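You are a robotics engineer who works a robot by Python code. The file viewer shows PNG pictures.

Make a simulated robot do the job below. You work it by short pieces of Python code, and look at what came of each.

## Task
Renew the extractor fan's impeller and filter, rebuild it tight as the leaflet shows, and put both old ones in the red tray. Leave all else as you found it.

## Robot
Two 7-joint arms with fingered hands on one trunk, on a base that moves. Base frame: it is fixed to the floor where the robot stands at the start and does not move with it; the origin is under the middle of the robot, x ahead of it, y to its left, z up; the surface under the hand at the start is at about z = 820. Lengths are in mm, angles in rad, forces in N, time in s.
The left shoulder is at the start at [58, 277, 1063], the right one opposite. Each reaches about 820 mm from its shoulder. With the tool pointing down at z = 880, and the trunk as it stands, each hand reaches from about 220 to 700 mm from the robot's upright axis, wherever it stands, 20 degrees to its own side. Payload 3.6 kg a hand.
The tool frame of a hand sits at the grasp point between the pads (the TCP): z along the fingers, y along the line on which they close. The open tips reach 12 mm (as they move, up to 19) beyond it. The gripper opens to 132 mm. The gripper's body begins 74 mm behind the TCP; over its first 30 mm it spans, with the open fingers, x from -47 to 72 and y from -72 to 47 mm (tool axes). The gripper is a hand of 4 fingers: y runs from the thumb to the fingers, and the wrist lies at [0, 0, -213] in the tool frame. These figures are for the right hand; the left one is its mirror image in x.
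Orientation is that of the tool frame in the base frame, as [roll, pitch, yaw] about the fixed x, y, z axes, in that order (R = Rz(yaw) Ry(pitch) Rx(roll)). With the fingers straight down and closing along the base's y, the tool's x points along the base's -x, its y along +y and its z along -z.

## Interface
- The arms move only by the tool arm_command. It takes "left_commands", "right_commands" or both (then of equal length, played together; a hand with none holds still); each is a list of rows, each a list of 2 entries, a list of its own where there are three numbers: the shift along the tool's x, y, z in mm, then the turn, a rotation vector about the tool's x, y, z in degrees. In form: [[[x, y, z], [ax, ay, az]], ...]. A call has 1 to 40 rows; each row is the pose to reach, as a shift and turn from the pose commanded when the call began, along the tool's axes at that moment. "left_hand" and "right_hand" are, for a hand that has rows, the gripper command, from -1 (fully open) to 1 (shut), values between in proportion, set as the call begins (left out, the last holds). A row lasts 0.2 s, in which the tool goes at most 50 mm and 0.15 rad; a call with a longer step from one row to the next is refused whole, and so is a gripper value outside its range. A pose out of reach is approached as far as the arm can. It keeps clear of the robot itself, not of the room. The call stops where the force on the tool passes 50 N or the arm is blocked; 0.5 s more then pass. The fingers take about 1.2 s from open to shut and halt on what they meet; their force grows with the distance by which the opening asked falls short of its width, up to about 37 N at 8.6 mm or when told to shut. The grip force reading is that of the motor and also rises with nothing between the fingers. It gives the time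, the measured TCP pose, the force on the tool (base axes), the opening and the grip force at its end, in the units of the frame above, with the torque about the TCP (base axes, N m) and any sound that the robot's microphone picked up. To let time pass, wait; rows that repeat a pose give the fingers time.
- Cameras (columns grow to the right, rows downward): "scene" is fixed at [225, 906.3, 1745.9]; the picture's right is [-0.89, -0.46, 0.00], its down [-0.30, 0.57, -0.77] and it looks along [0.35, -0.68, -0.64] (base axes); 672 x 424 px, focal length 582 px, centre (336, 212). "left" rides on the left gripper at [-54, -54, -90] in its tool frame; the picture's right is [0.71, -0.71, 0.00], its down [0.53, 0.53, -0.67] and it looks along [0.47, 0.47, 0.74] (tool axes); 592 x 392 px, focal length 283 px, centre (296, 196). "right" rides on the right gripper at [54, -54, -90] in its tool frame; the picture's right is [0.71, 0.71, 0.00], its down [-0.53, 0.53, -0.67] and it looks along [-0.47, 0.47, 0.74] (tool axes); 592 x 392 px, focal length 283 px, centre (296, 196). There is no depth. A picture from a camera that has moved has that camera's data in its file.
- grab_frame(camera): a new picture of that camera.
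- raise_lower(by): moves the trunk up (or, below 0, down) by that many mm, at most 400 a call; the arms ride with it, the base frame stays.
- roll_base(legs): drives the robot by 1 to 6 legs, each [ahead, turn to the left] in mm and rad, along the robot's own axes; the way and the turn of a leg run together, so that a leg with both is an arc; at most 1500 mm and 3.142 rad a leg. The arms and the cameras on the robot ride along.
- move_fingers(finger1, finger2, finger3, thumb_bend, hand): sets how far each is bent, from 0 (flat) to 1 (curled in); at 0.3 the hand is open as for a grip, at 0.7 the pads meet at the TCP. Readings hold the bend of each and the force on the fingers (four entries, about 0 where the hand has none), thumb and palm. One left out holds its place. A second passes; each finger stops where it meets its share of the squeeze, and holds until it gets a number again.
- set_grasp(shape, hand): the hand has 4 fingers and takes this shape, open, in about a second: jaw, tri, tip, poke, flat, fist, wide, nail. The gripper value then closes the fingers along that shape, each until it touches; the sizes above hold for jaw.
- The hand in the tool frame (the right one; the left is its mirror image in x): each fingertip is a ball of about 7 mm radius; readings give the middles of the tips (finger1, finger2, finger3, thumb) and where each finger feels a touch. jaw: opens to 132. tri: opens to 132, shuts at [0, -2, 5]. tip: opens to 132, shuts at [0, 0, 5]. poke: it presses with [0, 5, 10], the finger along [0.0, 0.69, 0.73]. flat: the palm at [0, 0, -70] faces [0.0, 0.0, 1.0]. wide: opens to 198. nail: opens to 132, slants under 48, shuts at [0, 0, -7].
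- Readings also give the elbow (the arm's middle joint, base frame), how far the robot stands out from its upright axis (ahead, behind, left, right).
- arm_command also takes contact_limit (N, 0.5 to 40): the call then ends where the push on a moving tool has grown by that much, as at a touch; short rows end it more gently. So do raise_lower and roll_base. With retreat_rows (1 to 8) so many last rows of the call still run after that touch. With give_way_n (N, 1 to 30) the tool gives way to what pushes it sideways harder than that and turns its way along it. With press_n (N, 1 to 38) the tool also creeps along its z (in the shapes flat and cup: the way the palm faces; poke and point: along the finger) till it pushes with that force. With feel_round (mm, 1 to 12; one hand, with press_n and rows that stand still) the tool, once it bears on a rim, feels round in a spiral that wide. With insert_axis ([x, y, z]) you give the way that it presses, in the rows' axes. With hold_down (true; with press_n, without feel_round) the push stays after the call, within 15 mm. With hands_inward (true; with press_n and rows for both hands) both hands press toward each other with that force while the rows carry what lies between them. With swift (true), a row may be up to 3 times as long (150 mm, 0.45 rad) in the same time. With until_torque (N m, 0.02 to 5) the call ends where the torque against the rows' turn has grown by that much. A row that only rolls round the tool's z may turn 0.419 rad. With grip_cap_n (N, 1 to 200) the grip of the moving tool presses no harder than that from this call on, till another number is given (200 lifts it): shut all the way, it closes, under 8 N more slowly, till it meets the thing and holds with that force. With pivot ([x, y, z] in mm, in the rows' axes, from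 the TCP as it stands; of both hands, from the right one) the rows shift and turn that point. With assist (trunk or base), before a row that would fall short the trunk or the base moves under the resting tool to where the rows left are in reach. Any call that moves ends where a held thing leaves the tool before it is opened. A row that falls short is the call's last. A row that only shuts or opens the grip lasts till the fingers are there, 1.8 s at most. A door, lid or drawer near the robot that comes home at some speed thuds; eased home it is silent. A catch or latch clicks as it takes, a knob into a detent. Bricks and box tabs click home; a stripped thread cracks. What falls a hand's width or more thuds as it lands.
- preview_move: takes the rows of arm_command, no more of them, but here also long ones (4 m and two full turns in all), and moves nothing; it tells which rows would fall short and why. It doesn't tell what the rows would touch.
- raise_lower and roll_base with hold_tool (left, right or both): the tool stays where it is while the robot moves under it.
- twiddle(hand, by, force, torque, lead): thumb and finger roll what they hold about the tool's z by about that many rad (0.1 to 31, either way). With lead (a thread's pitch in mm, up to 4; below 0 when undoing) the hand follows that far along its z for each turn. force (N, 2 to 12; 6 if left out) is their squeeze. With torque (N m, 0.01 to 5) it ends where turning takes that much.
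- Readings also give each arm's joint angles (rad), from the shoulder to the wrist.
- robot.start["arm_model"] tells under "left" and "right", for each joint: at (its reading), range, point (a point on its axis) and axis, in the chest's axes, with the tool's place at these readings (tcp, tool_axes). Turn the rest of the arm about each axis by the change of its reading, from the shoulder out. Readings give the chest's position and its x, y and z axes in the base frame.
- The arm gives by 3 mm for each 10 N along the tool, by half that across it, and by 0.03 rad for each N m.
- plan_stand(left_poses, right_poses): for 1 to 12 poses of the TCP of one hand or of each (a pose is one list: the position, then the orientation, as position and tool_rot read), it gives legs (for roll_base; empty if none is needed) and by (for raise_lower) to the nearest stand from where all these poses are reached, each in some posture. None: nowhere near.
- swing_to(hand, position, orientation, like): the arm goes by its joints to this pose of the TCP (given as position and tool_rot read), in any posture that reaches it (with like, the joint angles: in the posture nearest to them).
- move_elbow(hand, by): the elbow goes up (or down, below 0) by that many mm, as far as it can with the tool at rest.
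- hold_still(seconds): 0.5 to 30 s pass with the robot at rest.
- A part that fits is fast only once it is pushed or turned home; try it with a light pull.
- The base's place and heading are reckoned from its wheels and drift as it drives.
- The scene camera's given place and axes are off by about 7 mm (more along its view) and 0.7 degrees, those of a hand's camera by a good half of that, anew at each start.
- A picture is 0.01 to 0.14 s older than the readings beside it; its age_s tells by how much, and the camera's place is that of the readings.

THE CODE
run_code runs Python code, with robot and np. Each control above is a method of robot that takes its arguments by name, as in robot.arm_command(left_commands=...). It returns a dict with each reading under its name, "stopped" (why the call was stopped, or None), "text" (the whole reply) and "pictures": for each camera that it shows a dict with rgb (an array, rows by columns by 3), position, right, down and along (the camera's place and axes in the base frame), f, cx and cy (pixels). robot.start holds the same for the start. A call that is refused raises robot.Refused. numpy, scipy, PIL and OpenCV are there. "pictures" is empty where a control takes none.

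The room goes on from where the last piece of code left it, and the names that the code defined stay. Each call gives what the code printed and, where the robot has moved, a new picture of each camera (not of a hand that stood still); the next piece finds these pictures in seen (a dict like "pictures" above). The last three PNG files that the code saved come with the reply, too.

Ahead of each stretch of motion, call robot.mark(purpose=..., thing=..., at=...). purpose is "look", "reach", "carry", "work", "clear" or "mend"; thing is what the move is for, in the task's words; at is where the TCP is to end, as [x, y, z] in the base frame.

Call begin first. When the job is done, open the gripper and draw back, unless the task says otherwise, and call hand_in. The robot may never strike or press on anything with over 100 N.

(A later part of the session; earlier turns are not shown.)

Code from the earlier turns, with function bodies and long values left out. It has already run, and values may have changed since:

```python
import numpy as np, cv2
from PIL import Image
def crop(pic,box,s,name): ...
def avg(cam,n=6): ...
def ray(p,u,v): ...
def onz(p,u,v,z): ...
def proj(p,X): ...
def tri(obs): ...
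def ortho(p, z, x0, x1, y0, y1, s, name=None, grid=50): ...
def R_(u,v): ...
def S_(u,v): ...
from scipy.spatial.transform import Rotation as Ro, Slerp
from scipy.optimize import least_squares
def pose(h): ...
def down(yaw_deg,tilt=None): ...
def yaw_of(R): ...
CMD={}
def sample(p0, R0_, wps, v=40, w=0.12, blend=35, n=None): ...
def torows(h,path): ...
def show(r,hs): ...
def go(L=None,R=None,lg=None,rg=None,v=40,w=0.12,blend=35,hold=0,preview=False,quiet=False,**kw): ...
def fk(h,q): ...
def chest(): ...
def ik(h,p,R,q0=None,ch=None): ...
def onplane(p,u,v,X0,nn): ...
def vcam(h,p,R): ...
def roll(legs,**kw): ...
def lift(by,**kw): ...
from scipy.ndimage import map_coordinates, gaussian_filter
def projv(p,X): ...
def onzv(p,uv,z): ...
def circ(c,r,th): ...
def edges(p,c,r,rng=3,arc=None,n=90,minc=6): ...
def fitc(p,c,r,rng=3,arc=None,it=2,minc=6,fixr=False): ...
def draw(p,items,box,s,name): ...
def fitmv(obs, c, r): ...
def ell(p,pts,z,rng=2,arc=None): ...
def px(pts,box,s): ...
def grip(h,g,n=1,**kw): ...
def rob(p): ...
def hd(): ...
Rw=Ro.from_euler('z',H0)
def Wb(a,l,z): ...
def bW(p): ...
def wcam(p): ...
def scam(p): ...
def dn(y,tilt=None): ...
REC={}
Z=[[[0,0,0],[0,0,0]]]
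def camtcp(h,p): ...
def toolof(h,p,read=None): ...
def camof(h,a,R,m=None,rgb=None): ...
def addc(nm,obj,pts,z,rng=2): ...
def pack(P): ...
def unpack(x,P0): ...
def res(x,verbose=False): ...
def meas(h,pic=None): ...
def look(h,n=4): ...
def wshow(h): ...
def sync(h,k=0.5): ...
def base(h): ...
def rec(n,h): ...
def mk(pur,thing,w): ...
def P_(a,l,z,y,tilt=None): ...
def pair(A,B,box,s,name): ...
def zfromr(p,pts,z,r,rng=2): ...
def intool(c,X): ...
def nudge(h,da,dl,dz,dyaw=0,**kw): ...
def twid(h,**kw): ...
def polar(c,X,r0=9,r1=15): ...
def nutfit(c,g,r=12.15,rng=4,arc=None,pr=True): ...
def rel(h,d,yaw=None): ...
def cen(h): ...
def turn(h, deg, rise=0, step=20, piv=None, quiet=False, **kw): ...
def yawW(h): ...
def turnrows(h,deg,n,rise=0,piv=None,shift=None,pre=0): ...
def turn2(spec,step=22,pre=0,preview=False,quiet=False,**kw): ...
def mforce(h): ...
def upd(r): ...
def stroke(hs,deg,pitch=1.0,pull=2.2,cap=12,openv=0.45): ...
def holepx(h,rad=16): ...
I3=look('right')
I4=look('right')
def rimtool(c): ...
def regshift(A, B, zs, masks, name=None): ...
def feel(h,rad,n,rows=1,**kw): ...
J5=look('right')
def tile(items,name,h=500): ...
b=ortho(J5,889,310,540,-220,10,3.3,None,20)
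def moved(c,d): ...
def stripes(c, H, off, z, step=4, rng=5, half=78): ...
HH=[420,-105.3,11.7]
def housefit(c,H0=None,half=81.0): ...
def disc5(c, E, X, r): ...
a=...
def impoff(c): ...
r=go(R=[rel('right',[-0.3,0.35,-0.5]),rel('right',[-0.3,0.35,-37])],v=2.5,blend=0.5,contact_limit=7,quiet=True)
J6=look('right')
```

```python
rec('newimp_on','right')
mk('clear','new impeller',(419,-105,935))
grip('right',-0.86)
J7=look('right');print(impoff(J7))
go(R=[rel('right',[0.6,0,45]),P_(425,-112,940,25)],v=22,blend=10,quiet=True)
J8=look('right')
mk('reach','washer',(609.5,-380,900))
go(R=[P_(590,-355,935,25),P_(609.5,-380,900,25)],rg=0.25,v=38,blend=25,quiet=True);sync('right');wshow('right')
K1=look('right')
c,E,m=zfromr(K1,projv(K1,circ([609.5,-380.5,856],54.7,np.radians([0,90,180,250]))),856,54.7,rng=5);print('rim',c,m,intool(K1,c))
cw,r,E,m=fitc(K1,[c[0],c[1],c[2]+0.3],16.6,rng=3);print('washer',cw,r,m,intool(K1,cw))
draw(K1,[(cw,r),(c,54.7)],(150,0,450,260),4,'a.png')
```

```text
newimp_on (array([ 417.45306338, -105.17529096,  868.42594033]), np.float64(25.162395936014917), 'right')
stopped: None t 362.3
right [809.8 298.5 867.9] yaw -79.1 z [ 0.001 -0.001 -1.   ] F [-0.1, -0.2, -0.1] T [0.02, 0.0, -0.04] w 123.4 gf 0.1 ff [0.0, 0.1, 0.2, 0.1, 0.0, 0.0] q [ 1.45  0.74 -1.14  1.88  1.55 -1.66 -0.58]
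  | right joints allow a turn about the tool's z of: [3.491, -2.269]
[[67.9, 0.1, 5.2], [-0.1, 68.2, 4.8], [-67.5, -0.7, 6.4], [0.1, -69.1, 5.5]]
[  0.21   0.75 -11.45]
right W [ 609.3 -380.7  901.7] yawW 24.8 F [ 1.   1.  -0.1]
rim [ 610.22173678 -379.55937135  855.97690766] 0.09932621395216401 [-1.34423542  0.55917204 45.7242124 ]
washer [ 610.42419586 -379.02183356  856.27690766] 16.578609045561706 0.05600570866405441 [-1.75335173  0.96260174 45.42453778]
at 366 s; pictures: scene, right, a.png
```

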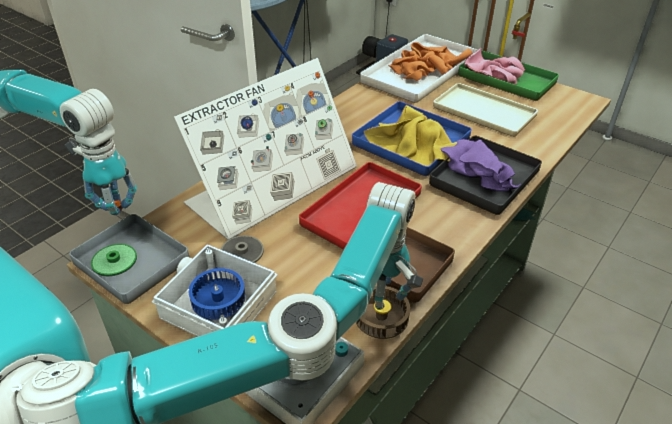

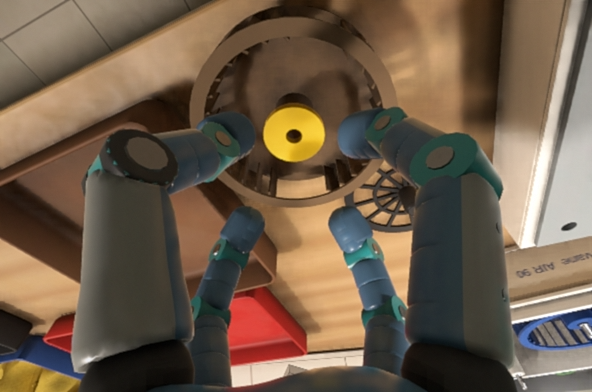

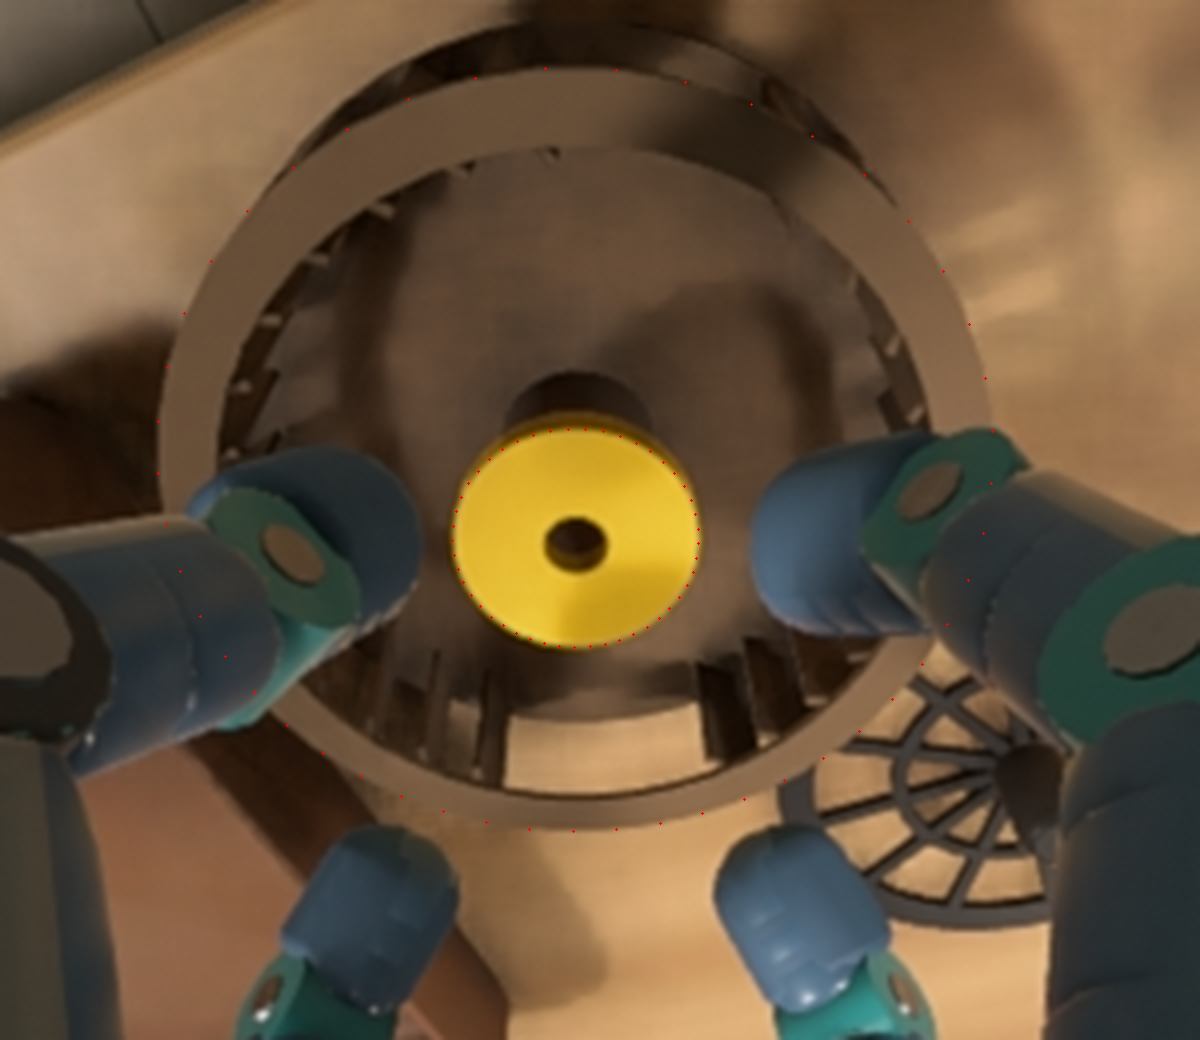

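```python
d=np.array([610.3,-379.3,859.0])-K1['tcp']
mk('reach','washer',(610.3,-379.3,859))
go(R=[rel('right',[d[0],d[1],-18]),rel('right',d)],v=14,blend=8,quiet=True);wshow('right')
K2=look('right');c1,X,_=nutfit(K2,[610.3,-379.3,857],r=16.5,rng=5)
grip('right',1,n=3,grip_cap_n=7);print(cen('right'))
K3=look('right')
mk('carry','washer',(610.3,-379.3,875))
nudge('right',0,0,16,v=6,quiet=True)
K4=look('right')
Image.fromarray(np.hstack([k['rgb'][100:280,210:390] for k in(K2,K3,K4)])).resize((1620,540),Image.LANCZOS).save('a.png')
```

```text
right W [ 610.  -380.2  858.1] yawW 24.8 F [ 0.3 -0.3 -0.1]
nut [ 610.04 -379.77  857.  ] r 16.42 res 0.04 | by size [ 610.17 -379.42  856.56] tool [-0.2   0.43  1.11] [-0.46  0.69  1.55] px [295.1 187.3]
stopped: None t 369.7
right [497.2 180.1 857.1] yaw -79.5 z [ 0.001  0.    -1.   ] F [-0.3, -0.3, -0.4] T [-0.02, -0.02, -0.01] w 28.3 gf 7.1 ff [5.5, 6.3, 5.5, 0.0, 6.7, 0.0] q [ 1.37  0.89 -1.07  0.91  1.47 -1.62 -1.71]
  | right joints allow a turn about the tool's z of: [4.712, -1.222]
[[20.5, -0.1, 4.4], [-0.1, 20.2, 4.7], [-20.9, 0.4, 5.5], [-0.2, -19.8, 4.8]]
[-0.2  0.2  0. ]
at 371 s; pictures: scene, right, a.png
```

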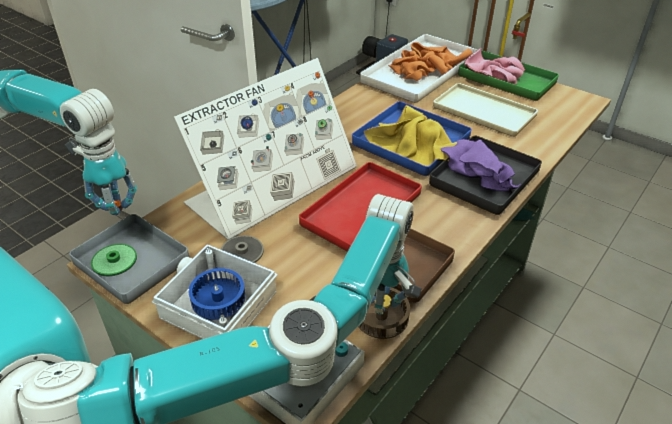

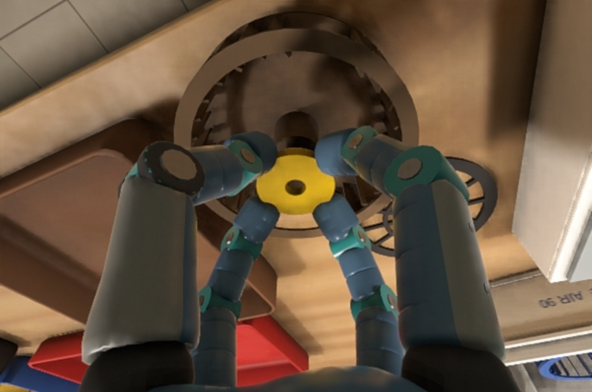

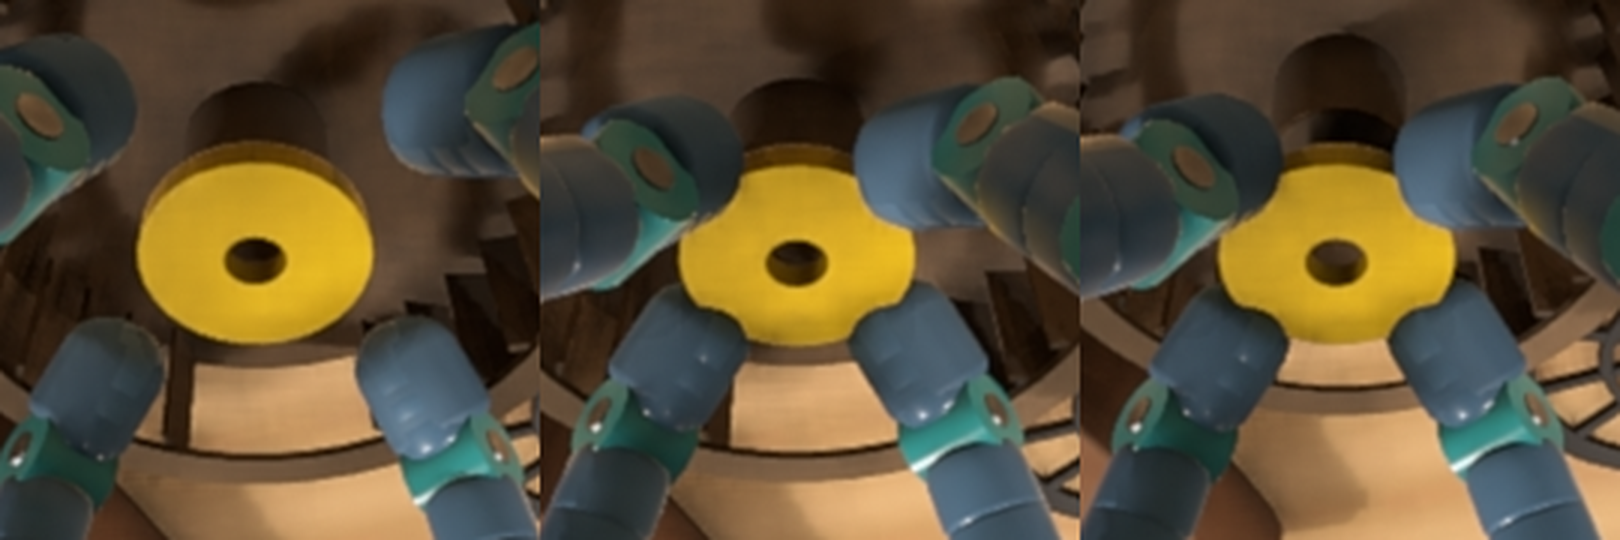

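```python
W=[P_(590,-355,925,25),P_(419.8,-105.5,930,25),P_(419.8,-105.5,898,25)]
mk('carry','washer',(419.8,-105.5,898))
go(R=W,v=32,blend=18,hold=1,quiet=True);sync('right');wshow('right')
K5=look('right')
def washoff(c):
    X,E,m=zfromr(c,projv(c,circ([419.8,-105.5,877],54.7,np.radians([0,90,180,250]))),877,54.7,rng=6)
    cw,r,E,m2=fitc(c,onz(c,295.3,187.5,c['tcp'][2]-1.4),4.2,rng=2.5)
    H,m3=housefit(c)
    print('rim',X.round(2),round(m,2),'house',H.round(2),round(m3,2),'hole',cw.round(2),round(r,2),'hole-rim',(cw-X).round(2),'hole-house',(cw-H[[0,1,3]]).round(2));return cw-X,[(X,54.7),(cw,r)]
e,its=washoff(K5)
draw(K5,its,(150,0,450,280),4,'a.png')
```

```text
right W [ 420.1 -105.4  896.6] yawW 24.7 F [ 0.8  0.3 -0.9]
rim [ 420.48 -105.99  877.02] 0.1 house [ 420.12 -105.83   11.77  888.3 ] 0.1 hole [ 420.19 -104.24  895.19] 4.3 hole-rim [-0.3   1.75 18.17] hole-house [0.06 1.59 6.89]
at 375 s; pictures: scene, right, a.png
```

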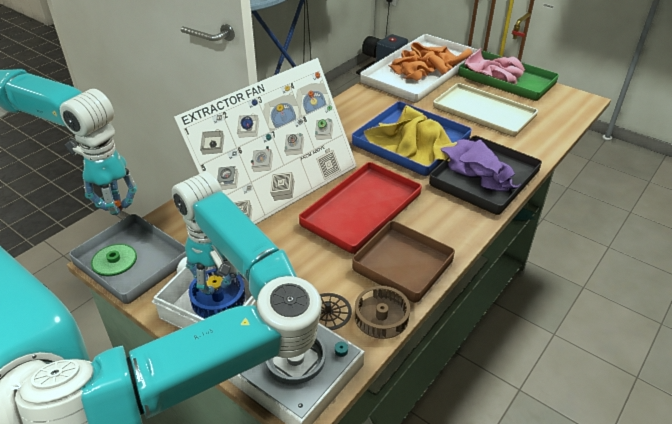

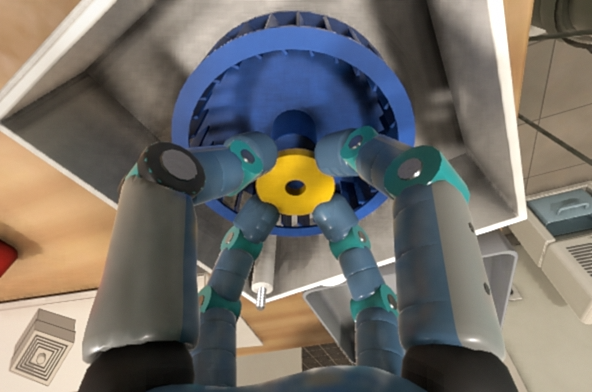

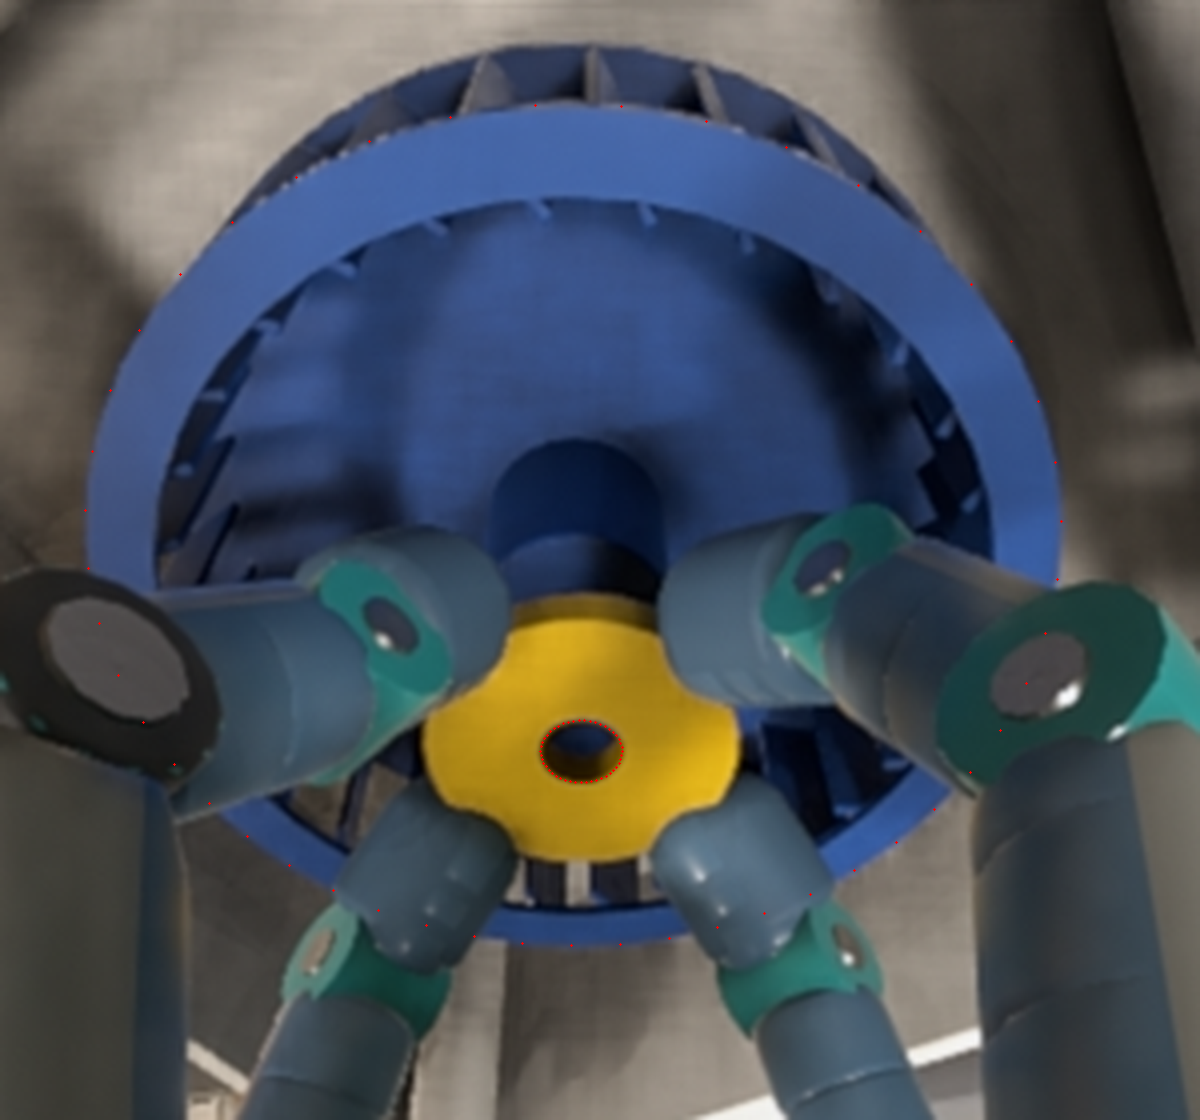

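```python
import inspect
mk('carry','washer',(420.3,-106.8,878.5))
r=nudge('right',0.2,-1.4,-6,v=8,contact_limit=3)
K6=look('right'); d,cs=washoff(K6); wshow('right')
```

```text
stopped: None t 375.8
right [807.5 295.7 891.1] yaw -79.5 z [ 0.001 -0.002 -1.   ] F [0.2, 0.9, -0.5] T [0.01, 0.01, 0.02] w 28.0 gf 7.0 ff [5.2, 6.1, 5.5, 0.0, 6.3, 0.0] q [ 1.42  0.72 -1.07  1.87  1.55 -1.72 -0.58]
  | right joints allow a turn about the tool's z of: [3.491, -2.269]
rim [ 420.27 -106.09  877.01] 0.12 house [ 420.03 -106.35   11.75  888.37] 0.1 hole [ 420.63 -105.61  889.74] 4.32 hole-rim [ 0.36  0.49 12.73] hole-house [0.6  0.74 1.37]
right W [ 420.6 -106.7  891.1] yawW 24.7 F [-0.9 -0.  -0.5]
at 376 s; pictures: scene, right
```

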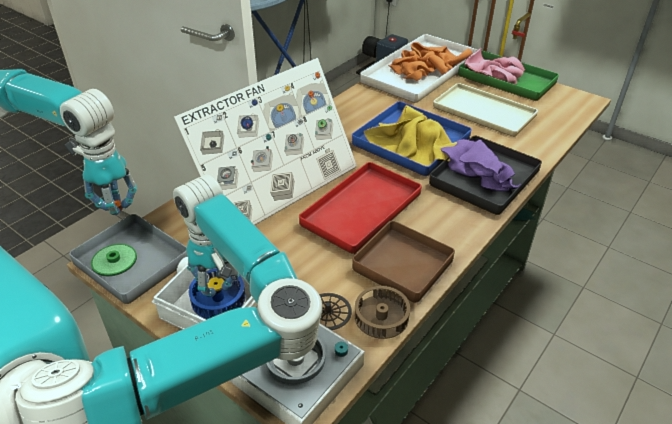

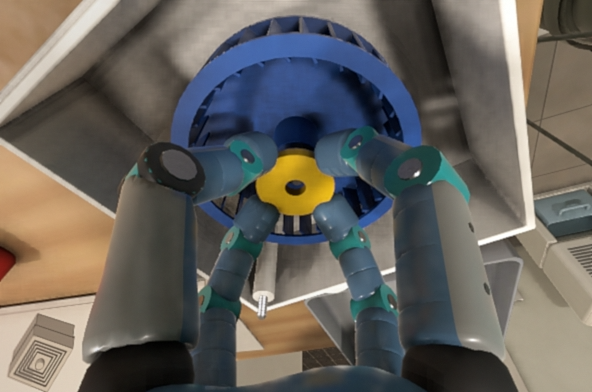

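```python
r=nudge('right',-0.4,-0.5,-13.5,v=5,contact_limit=3)
K7=look('right'); wshow('right'); crop(K7,(220,100,380,250),5,'a.png')
```

```text
stopped: None t 377.3
right [807.4 297.3 878.6] yaw -79.5 z [ 0.001  0.    -1.   ] F [-0.3, 0.7, 1.8] T [-0.02, 0.0, 0.01] w 28.3 gf 6.9 ff [5.7, 6.5, 5.6, 0.0, 7.1, 0.0] q [ 1.4   0.72 -1.08  1.87  1.52 -1.71 -0.58]
  | right joints allow a turn about the tool's z of: [3.491, -2.269]
right W [ 419.6 -107.6  879.2] yawW 24.8 F [-0.6 -0.5  1.8]
at 377 s; pictures: scene, right, a.png
```

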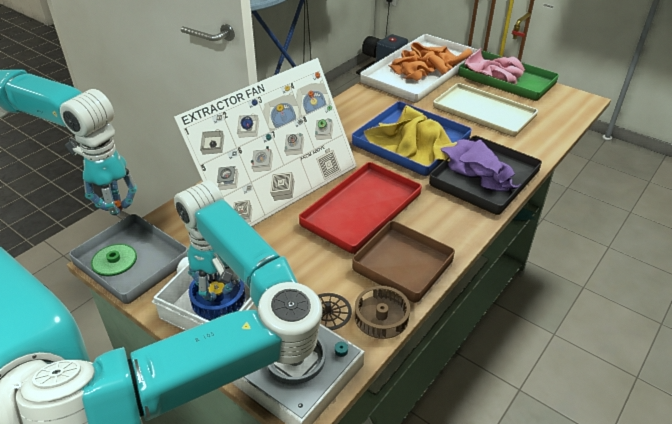

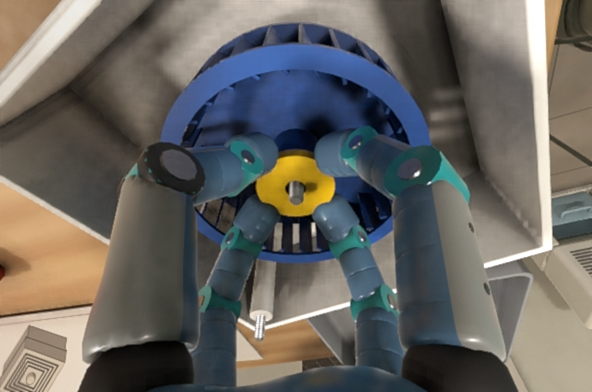

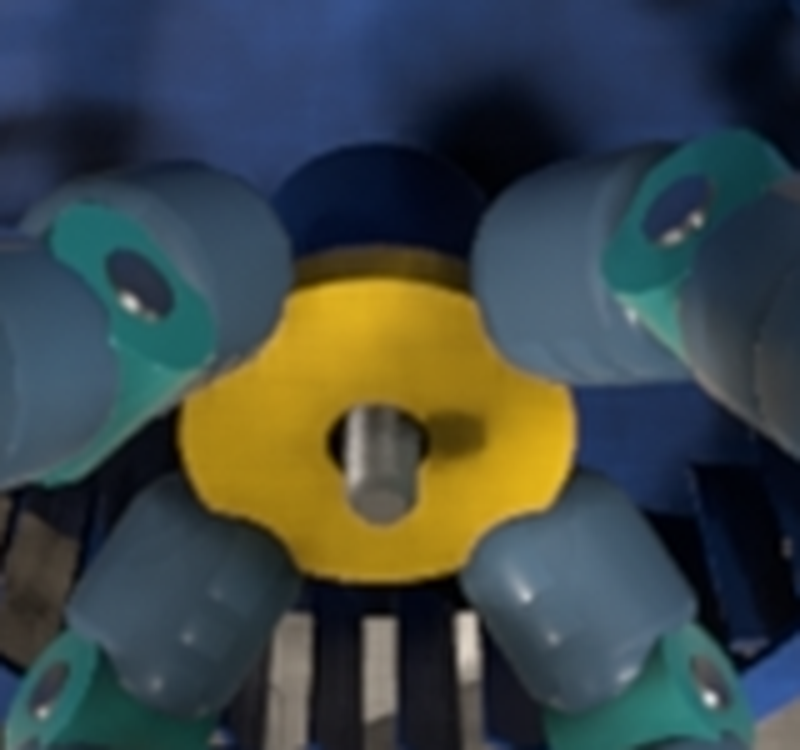

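```python
print(REC['onut_free'],REC.get('onut_on'),[k for k in REC])
rec('washer_on','right')
mk('clear','washer',(420,-107,960))
grip('right',0.3)
r=go(R=[rel('right',[0,0,75])],v=30)
wshow('left')
go(L=[P_(410,-40,975,165),P_(420,-105.5,945,175),P_(420,-105.5,908,175)],R=[P_(410,-250,985,12),P_(400.8,-335.7,975,4)],preview=True)
```

```text
(array([ 419.97905796, -105.97060217,  894.39546749]), np.float64(174.81608064121485), 'left') (array([ 421.46523507, -105.4695116 ,  890.56056214]), np.float64(105.10736438985799), 'left') ['newfilter', 'newimp', 'cover_on', 'cover_off', 'filter_on', 'oldfilter', 'guard_on', 'guard_off', 'nutA_free', 'nutB_free', 'nutA_park', 'nutB_park', 'plate_on', 'plate_off', 'onut_on', 'onut_free', 'imp_on', 'oldimp', 'newimp_on']
washer_on (array([ 419.56666661, -107.55703293,  879.16435414]), np.float64(24.761142017349357), 'right')
stopped: None t 378.8
right [807.5 297.2 878.5] yaw -79.5 z [ 0.001  0.    -1.   ] F [-0.3, -0.3, -0.2] T [-0.03, 0.0, 0.0] w 45.7 gf 0.1 ff [0.0, 0.0, 0.0, 0.0, 0.0, 0.0] q [ 1.4   0.72 -1.08  1.87  1.52 -1.71 -0.58]
  | right joints allow a turn about the tool's z of: [3.491, -2.269]
[[30.3, -0.7, 5.4], [-0.1, 29.6, 6.0], [-29.4, 0.2, 5.1], [-0.1, -28.6, 5.0]]
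stopped: None t 380.2
right [807.4 296.5 950.9] yaw -79.5 z [ 0.001  0.    -1.   ] F [0.3, -0.5, 0.1] T [0.02, 0.0, 0.01] w 45.6 gf 0.0 ff [0.0, 0.0, 0.1, 0.1, 0.1, 0.0] q [ 1.58  0.77 -1.07  1.84  1.7  -1.75 -0.59]
  | right joints allow a turn about the tool's z of: [3.665, -2.269]
left W [384.2 139.4 985.1] yawW 142.0 F [0.4 0.  0.1]
every row is in reach
left fingertips at the last pose, as now bent (base frame): [[815.0, 312.0, 901.0], [795.0, 302.0, 901.0], [805.0, 282.0, 901.0], [824.0, 291.0, 901.0]]
right fingertips at the last pose, as now bent (base frame): [[596.0, 401.0, 969.0], [620.0, 366.0, 968.0], [586.0, 342.0, 969.0], [562.0, 377.0, 969.0]]
at 380 s; pictures: scene, right
```

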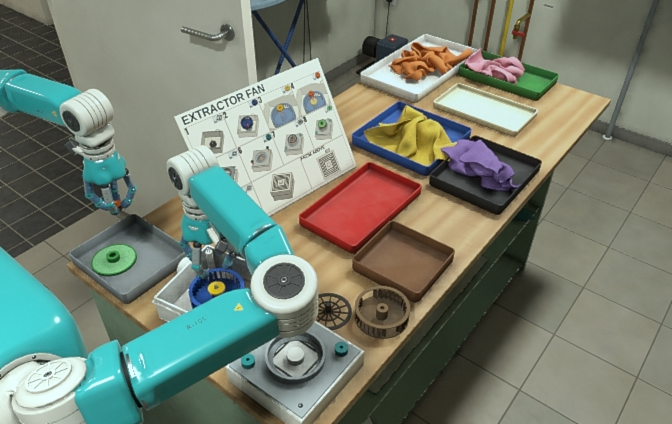

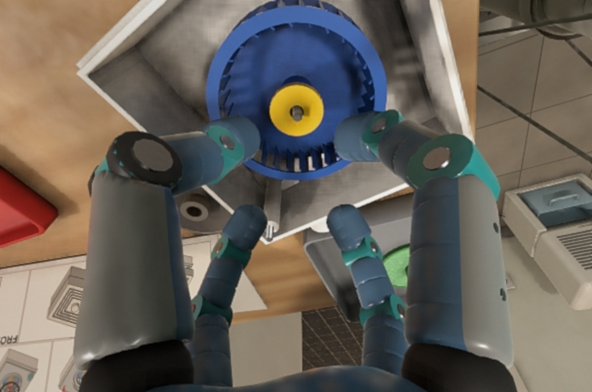

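```python
mk('carry','orange nut',(420,-105.5,903))
r=go(L=[P_(410,-40,975,165),P_(420,-105.5,945,175),P_(420,-105.5,903,175)],R=[P_(410,-250,975,12),P_(400.8,-335.7,950,4)],rg=-1,v=32)
N1=look('left'); wshow('left'); print(cen('left'),holepx('left'))
crop(N1,(220,100,380,250),5,'a.png')
```

```text
stopped: None t 382.9
left [808.  296.1 901.5] yaw 70.9 z [ 0.006 -0.002 -1.   ] F [0.2, 0.5, -0.4] T [-0.01, 0.0, 0.01] w 19.1 gf 14.1 ff [13.0, 12.5, 13.1, 0.0, 12.5, 0.0] q [ 1.87  0.13 -1.4   1.17 -1.35  1.49  2.89]
right [590.9 370.8 948.3] yaw -100.1 z [ 0.002 -0.001 -1.   ] F [0.1, 0.1, 0.3] T [0.01, -0.01, 0.0] w 130.8 gf 0.0 ff [0.0, 0.0, 0.0, 0.1, 0.1, 0.0] q [ 1.27  1.45 -0.91  2.05  1.78 -1.69 -0.72]
  | left joints allow a turn about the tool's z of: [5.76, 0.0]
  | right joints allow a turn about the tool's z of: [3.665, -2.269]
left W [ 420.2 -106.5  900.8] yawW 175.1 F [-0.5  0.1 -0.4]
[-0.5  0.5  0. ] None
at 383 s; pictures: scene, right, left, a.png
```

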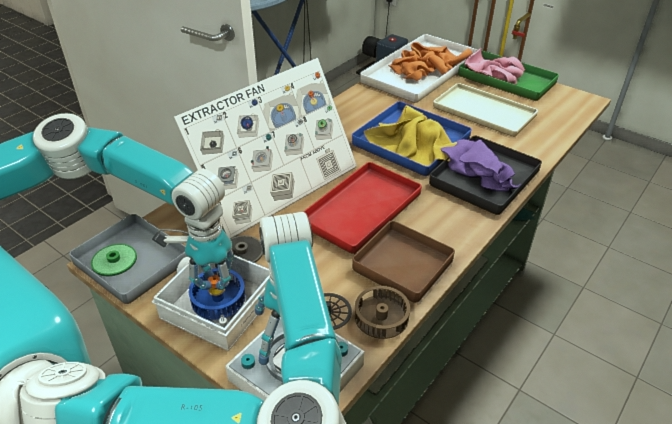

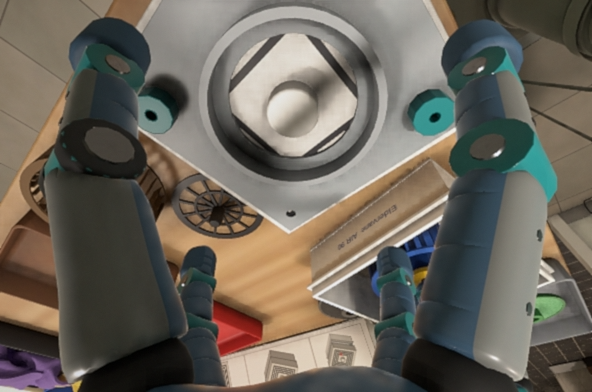

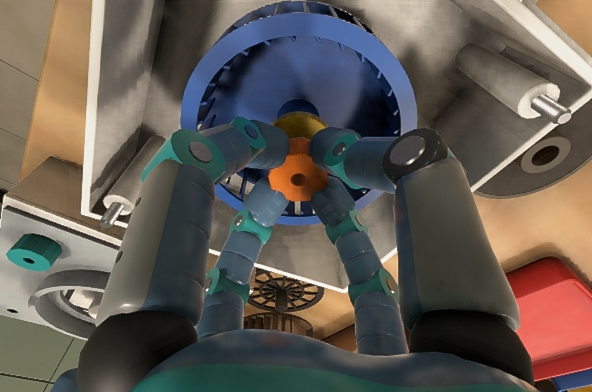

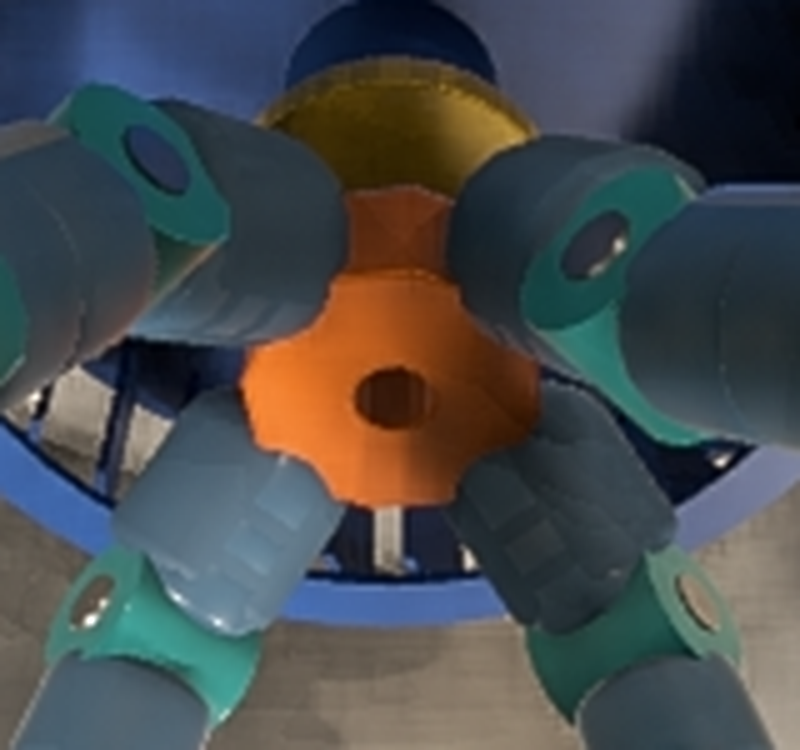

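```python
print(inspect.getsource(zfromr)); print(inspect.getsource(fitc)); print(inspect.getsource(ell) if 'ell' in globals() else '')
def nutoff(c,hp=(298.7,179.6),dz=1.4):
    X,E,m=zfromr(c,projv(c,circ([419.8,-105.5,877],54.7,np.radians([0,90,180,250]))),877,54.7,rng=6)
    cw,r,E,m2=fitc(c,onz(c,*hp,c['tcp'][2]-dz),3.2,rng=2.5)
    H,m3=housefit(c)
    print('rim',X.round(2),round(m,2),'house',H.round(2),round(m3,2),'hole',cw.round(2),round(r,2),'hole-rim',(cw-X).round(2),'hole-house',(cw-H[[0,1,3]]).round(2));return cw-X,[(X,54.7),(cw,r)]
d,cs=nutoff(N1)
c1,X,cs2=nutfit(N1,onz(N1,298.7,179.6,N1['tcp'][2]-1.4))
draw(N1,cs+cs2,(160,0,440,250),3.5,'a.png')
```

```text
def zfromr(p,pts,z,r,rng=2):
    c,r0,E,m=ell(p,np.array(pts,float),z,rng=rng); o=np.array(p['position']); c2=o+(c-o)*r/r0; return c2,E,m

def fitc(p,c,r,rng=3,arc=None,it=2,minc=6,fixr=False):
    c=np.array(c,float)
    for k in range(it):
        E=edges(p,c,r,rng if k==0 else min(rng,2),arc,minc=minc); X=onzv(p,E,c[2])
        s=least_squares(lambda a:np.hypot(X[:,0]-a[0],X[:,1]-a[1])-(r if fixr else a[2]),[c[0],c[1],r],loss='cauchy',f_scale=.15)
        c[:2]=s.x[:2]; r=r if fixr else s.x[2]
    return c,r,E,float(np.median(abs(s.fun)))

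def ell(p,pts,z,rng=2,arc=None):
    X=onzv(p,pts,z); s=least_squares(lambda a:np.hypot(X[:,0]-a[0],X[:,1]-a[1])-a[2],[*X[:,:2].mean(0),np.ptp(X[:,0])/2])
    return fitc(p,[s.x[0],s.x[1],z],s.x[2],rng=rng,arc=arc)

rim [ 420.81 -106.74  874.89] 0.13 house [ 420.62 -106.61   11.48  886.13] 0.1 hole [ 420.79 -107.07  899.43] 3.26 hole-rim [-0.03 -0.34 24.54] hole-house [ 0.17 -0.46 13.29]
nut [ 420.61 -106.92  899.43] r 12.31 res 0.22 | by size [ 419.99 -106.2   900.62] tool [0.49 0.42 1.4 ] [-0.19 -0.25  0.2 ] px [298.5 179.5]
at 383 s; pictures: a.png
```

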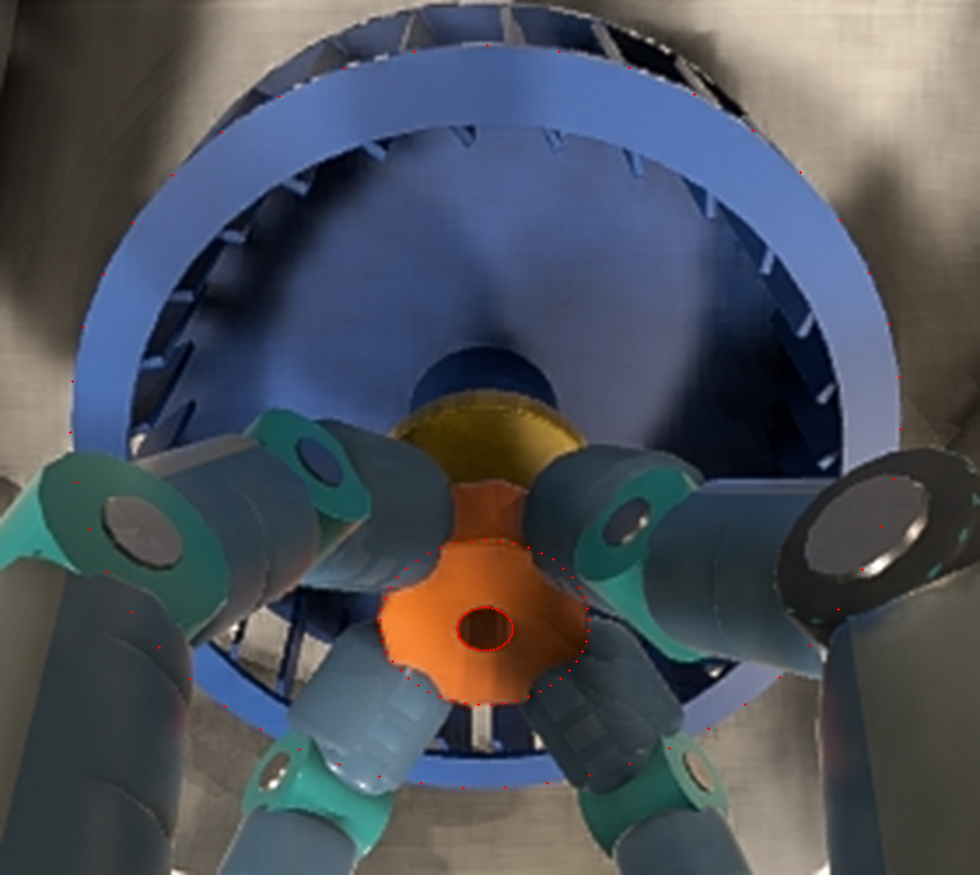

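```python
mk('carry','orange nut',(420.2,-106,894))
r=nudge('left',0,0.2,-10,v=5,contact_limit=3)
N2=look('left'); wshow('left'); print(cen('left')); d,cs=nutoff(N2)
crop(N2,(220,100,380,250),5,'a.png')
```

```text
stopped: stopped in row 4 (left hand): the force on the tool changed by as much as was asked; the commanded pose now lies on the row's line, as far along as the tool got t 384.4
left [809.  297.3 891.9] yaw 70.7 z [ 0.006 -0.001 -1.   ] F [-1.6, -0.8, 0.4] T [0.01, -0.02, -0.02] w 19.1 gf 14.2 ff [12.9, 13.3, 13.6, 0.0, 13.0, 0.0] q [ 1.86  0.13 -1.41  1.18 -1.36  1.48  2.89]
  | left joints allow a turn about the tool's z of: [5.76, 0.0]
  | stopped in row 4 (left hand): the force on the tool changed by as much as was asked; the commanded pose now lies on the row's line, as far along as the tool got
left W [ 418.7 -106.2  892.6] yawW 175.1 F [ 1.2 -1.4  0.4]
[-0.3  0.5  0. ]
rim [ 419.59 -106.56  874.46] 0.09 house [ 419.91 -106.81   11.64  886.8 ] 0.1 hole [ 419.56 -106.89  891.24] 3.25 hole-rim [-0.02 -0.33 16.78] hole-house [-0.35 -0.08  4.44]
at 384 s; pictures: scene, left, a.png
```

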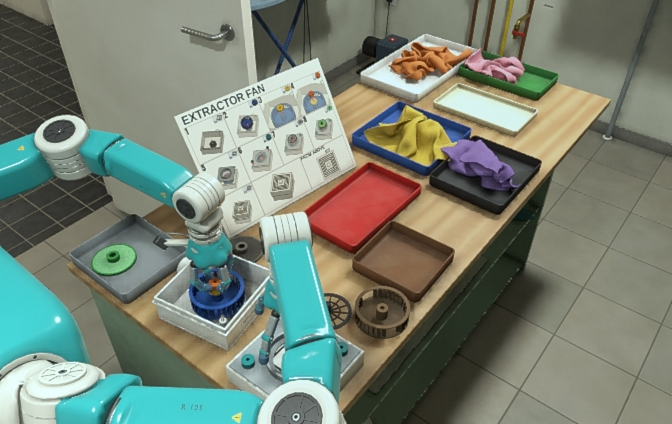

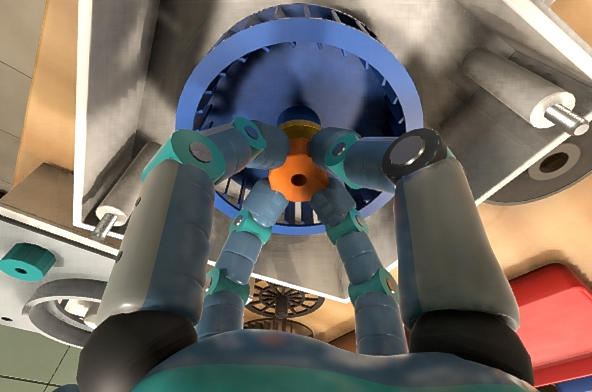

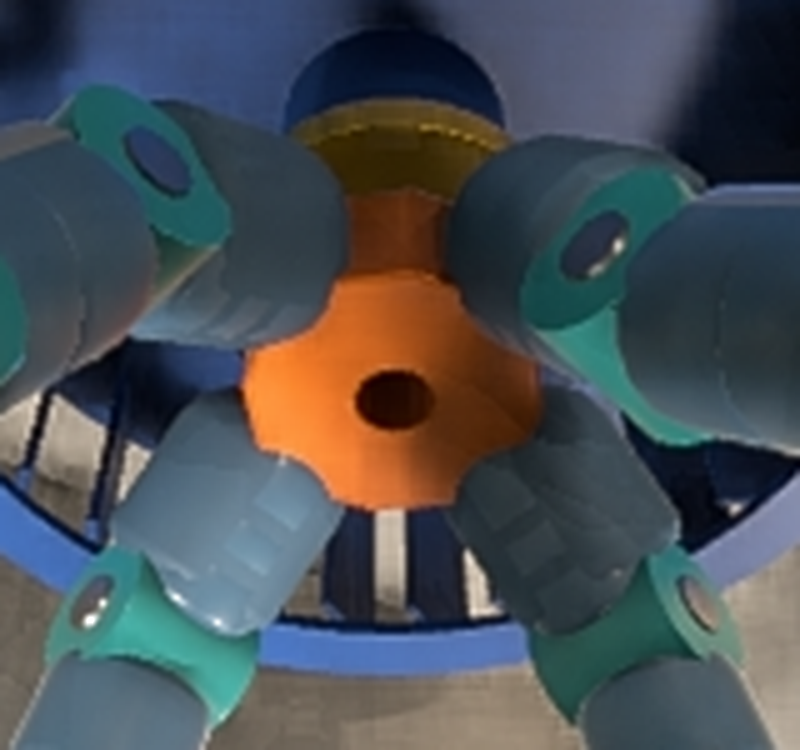

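```python
mk('work','orange nut',(419.5,-106.5,891))
sync('left',1.0) if CMD.get('left') is None else None
print(bW(base('left')[0]))
r=turn2({'left':dict(deg=-322,rise=0,piv=cen('left')*.8,shift=[0.4,-0.2,0])},pre=1,press_n=3,until_torque=0.25)
print(r['text'])
N3=look('left'); crop(N3,(220,100,380,250),5,'a.png')
```

```text
[ 418.72367478 -106.24243079  892.64196015]
stopped None t 388.5 []
left W [ 419.6 -106.   890.9] yawW -147.4 F [ 0.2 -2.7  3.1]
  T [-0.03, 0.02, 0.03] w 19.2 q7 -2.717 cen [-0.1  0.5  0. ]
t: 388.5
left_position: [807.5, 296.7, 890.6]
left_tool_rot: [-3.139, -0.003, -1.249]
left_contact_force: [-2.7, 0.5, 3.1]
left_torque: [-0.03, 0.02, 0.03]
left_grip_width: 19.2
left_grip_force: 13.9
left_shape: jaw
left_bend: [0.65, 0.65, 0.65, 0.64]
left_finger forces: [13.1, 14.4, 13.0, 0.0, 12.7, 0.0]
left_fingertips: [[-15.3, 0.4, 4.2], [0.4, 15.8, 5.0], [15.2, -0.2, 5.7], [0.5, -14.8, 5.5]]
left_touch: [[-12.2, 0.5, 4.3], [-0.3, 11.7, 5.1], [10.3, 0.2, 4.8], [-0.7, -10.9, 5.5]]
left_joint angles: [1.768, 0.105, -1.272, 1.183, -1.51, 1.578, -2.717]
left_elbow: [1096.6, 299.8, 1102.6]
right_position: [591.1, 370.9, 948.4]
right_tool_rot: [3.139, 0.001, 1.397]
right_contact_force: [0.2, -0.8, 0.5]
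right_torque: [0.01, 0.0, -0.02]
right_grip_width: 130.8
right_grip_force: 0.1
right_shape: jaw
right_bend: [0.3, 0.3, 0.3, 0.3]
right_finger forces: [0.0, 0.0, 0.0, 0.0, 0.0, 0.0]
right_fingertips: [[72.8, -0.8, 4.4], [0.8, 72.8, 4.9], [-72.5, 0.0, 4.8], [-0.2, -72.7, 5.3]]
right_joint angles: [1.276, 1.447, -0.908, 2.049, 1.782, -1.695, -0.717]
right_elbow: [432.9, 611.7, 1119.6]
left joints allow a turn about the tool's z of: [0.175, -5.76]
trunk travel left (down, up): [-340.0, 335.0]
robot x, y, heading: [1014.5, 677.5, -1.819]
stands out: [482.0, 260.0, 353.0, 616.0]
chest position: [1012.6, 664.4, 1063.6]
chest axes: [[-0.2412, -0.968, -0.069], [0.9703, -0.2418, 0.0003], [-0.017, -0.0669, 0.9976]]
at 388 s; pictures: scene, left, a.png
```

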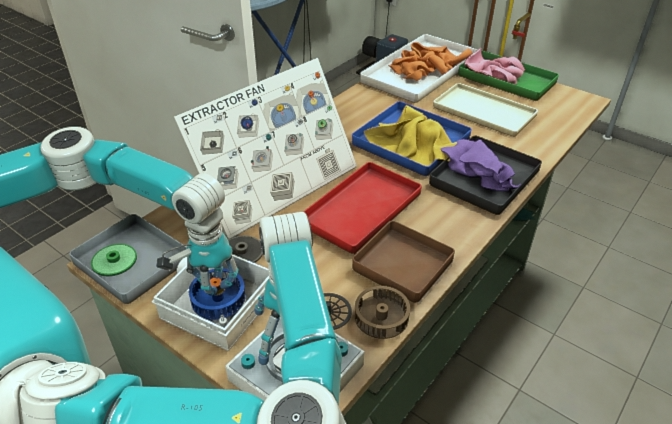

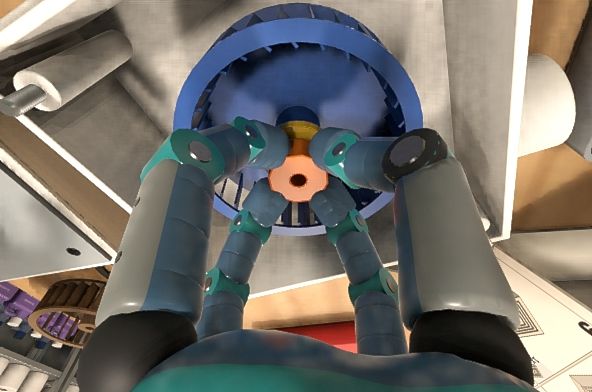

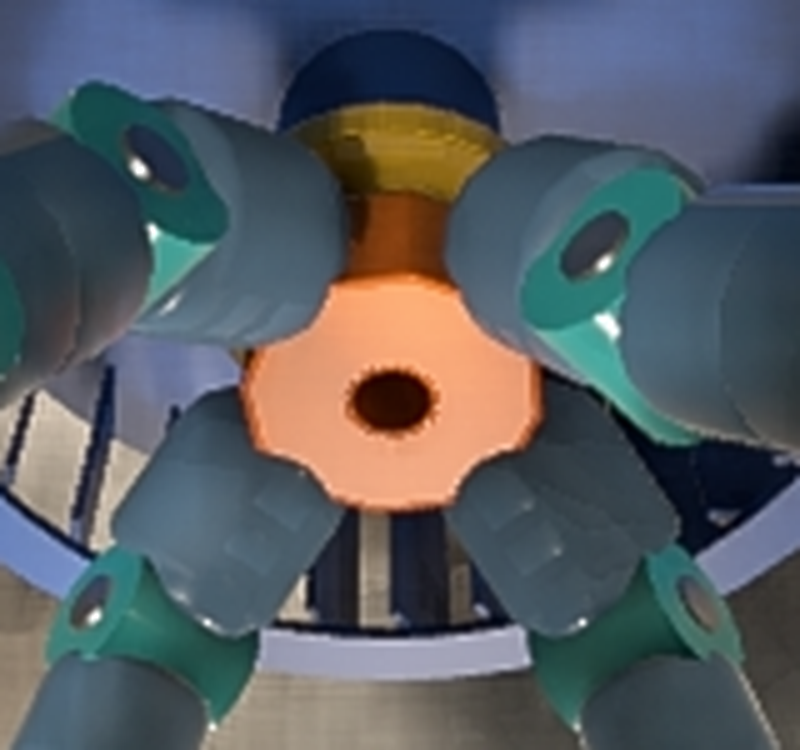

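```python
def tstroke(hs,deg,pitch=1.0,cap=14,openv=0.45,tq=0.25,back=None,dz0=None):
    sh={}
    for h in hs:
        p,R=base(h); d=Rw.inv().apply(R.apply(cen(h)))*0.7; F=mforce(h)
        sh[h]=np.array([d[0]+0.1*F[0],d[1]+0.1*F[1],(0.25*F[2] if dz0 is None else dz0[h])])
    turn2({h:dict(deg=(back or {}).get(h,deg),shift=sh[h]) for h in hs},pre=1,quiet=True,**{h+'_hand':openv for h in hs})
    r=upd(robot.arm_command(grip_cap_n=cap,**{h+'_commands':Z for h in hs},**{h+'_hand':1 for h in hs}))
    r=turn2({h:dict(deg=-deg,rise=-pitch*deg/360-0.2,piv=cen(h)*.8) for h in hs},until_torque=tq)
    return r
d,cs=nutoff(N3)
for i in range(2):
    r=tstroke(['left'],322)
    c=look('left'); d,cs=nutoff(c); print(proj(c,cs[1][0]))
    if r.get('stopped'): break
crop(c,(220,100,380,250),5,'a.png')
```

```text
rim [ 420.3  -106.11  873.87] 0.14 house [ 421.25 -106.26   11.58  885.48] 0.03 hole [ 420.7  -106.23  889.46] 3.35 hole-rim [ 0.4  -0.12 15.6 ] hole-house [-0.55  0.03  3.98]
stopped None t 398.2 []
left W [ 419.3 -105.8  889.4] yawW -147.2 F [-0.6 -2.3 -0.5]
  T [-0.03, 0.0, 0.01] w 18.8 q7 -2.716 cen [0.9 1.1 0. ]
rim [ 420.69 -106.12  874.1 ] 0.14 house [ 285.35 -187.44   11.69  979.71] 0.0 hole [ 421.74 -106.34  888.05] 3.35 hole-rim [ 1.05 -0.22 13.95] hole-house [136.39  81.1  -91.66]
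[298.39581889 182.85117864]
stopped None t 408.0 []
left W [ 419.7 -105.6  888. ] yawW -147.3 F [-2.5 -1.1  0.5]
  T [0.02, 0.0, 0.01] w 19.7 q7 -2.723 cen [-1.1  0.2  0. ]
rim [ 420.1  -105.49  874.  ] 0.12 house [ 285.89 -186.96   11.64  978.4 ] 0.0 hole [ 421.57 -105.78  886.59] 3.43 hole-rim [ 1.46 -0.28 12.6 ] hole-house [135.68  81.18 -91.81]
[298.955748   181.71811257]
at 408 s; pictures: scene, left, a.png
```

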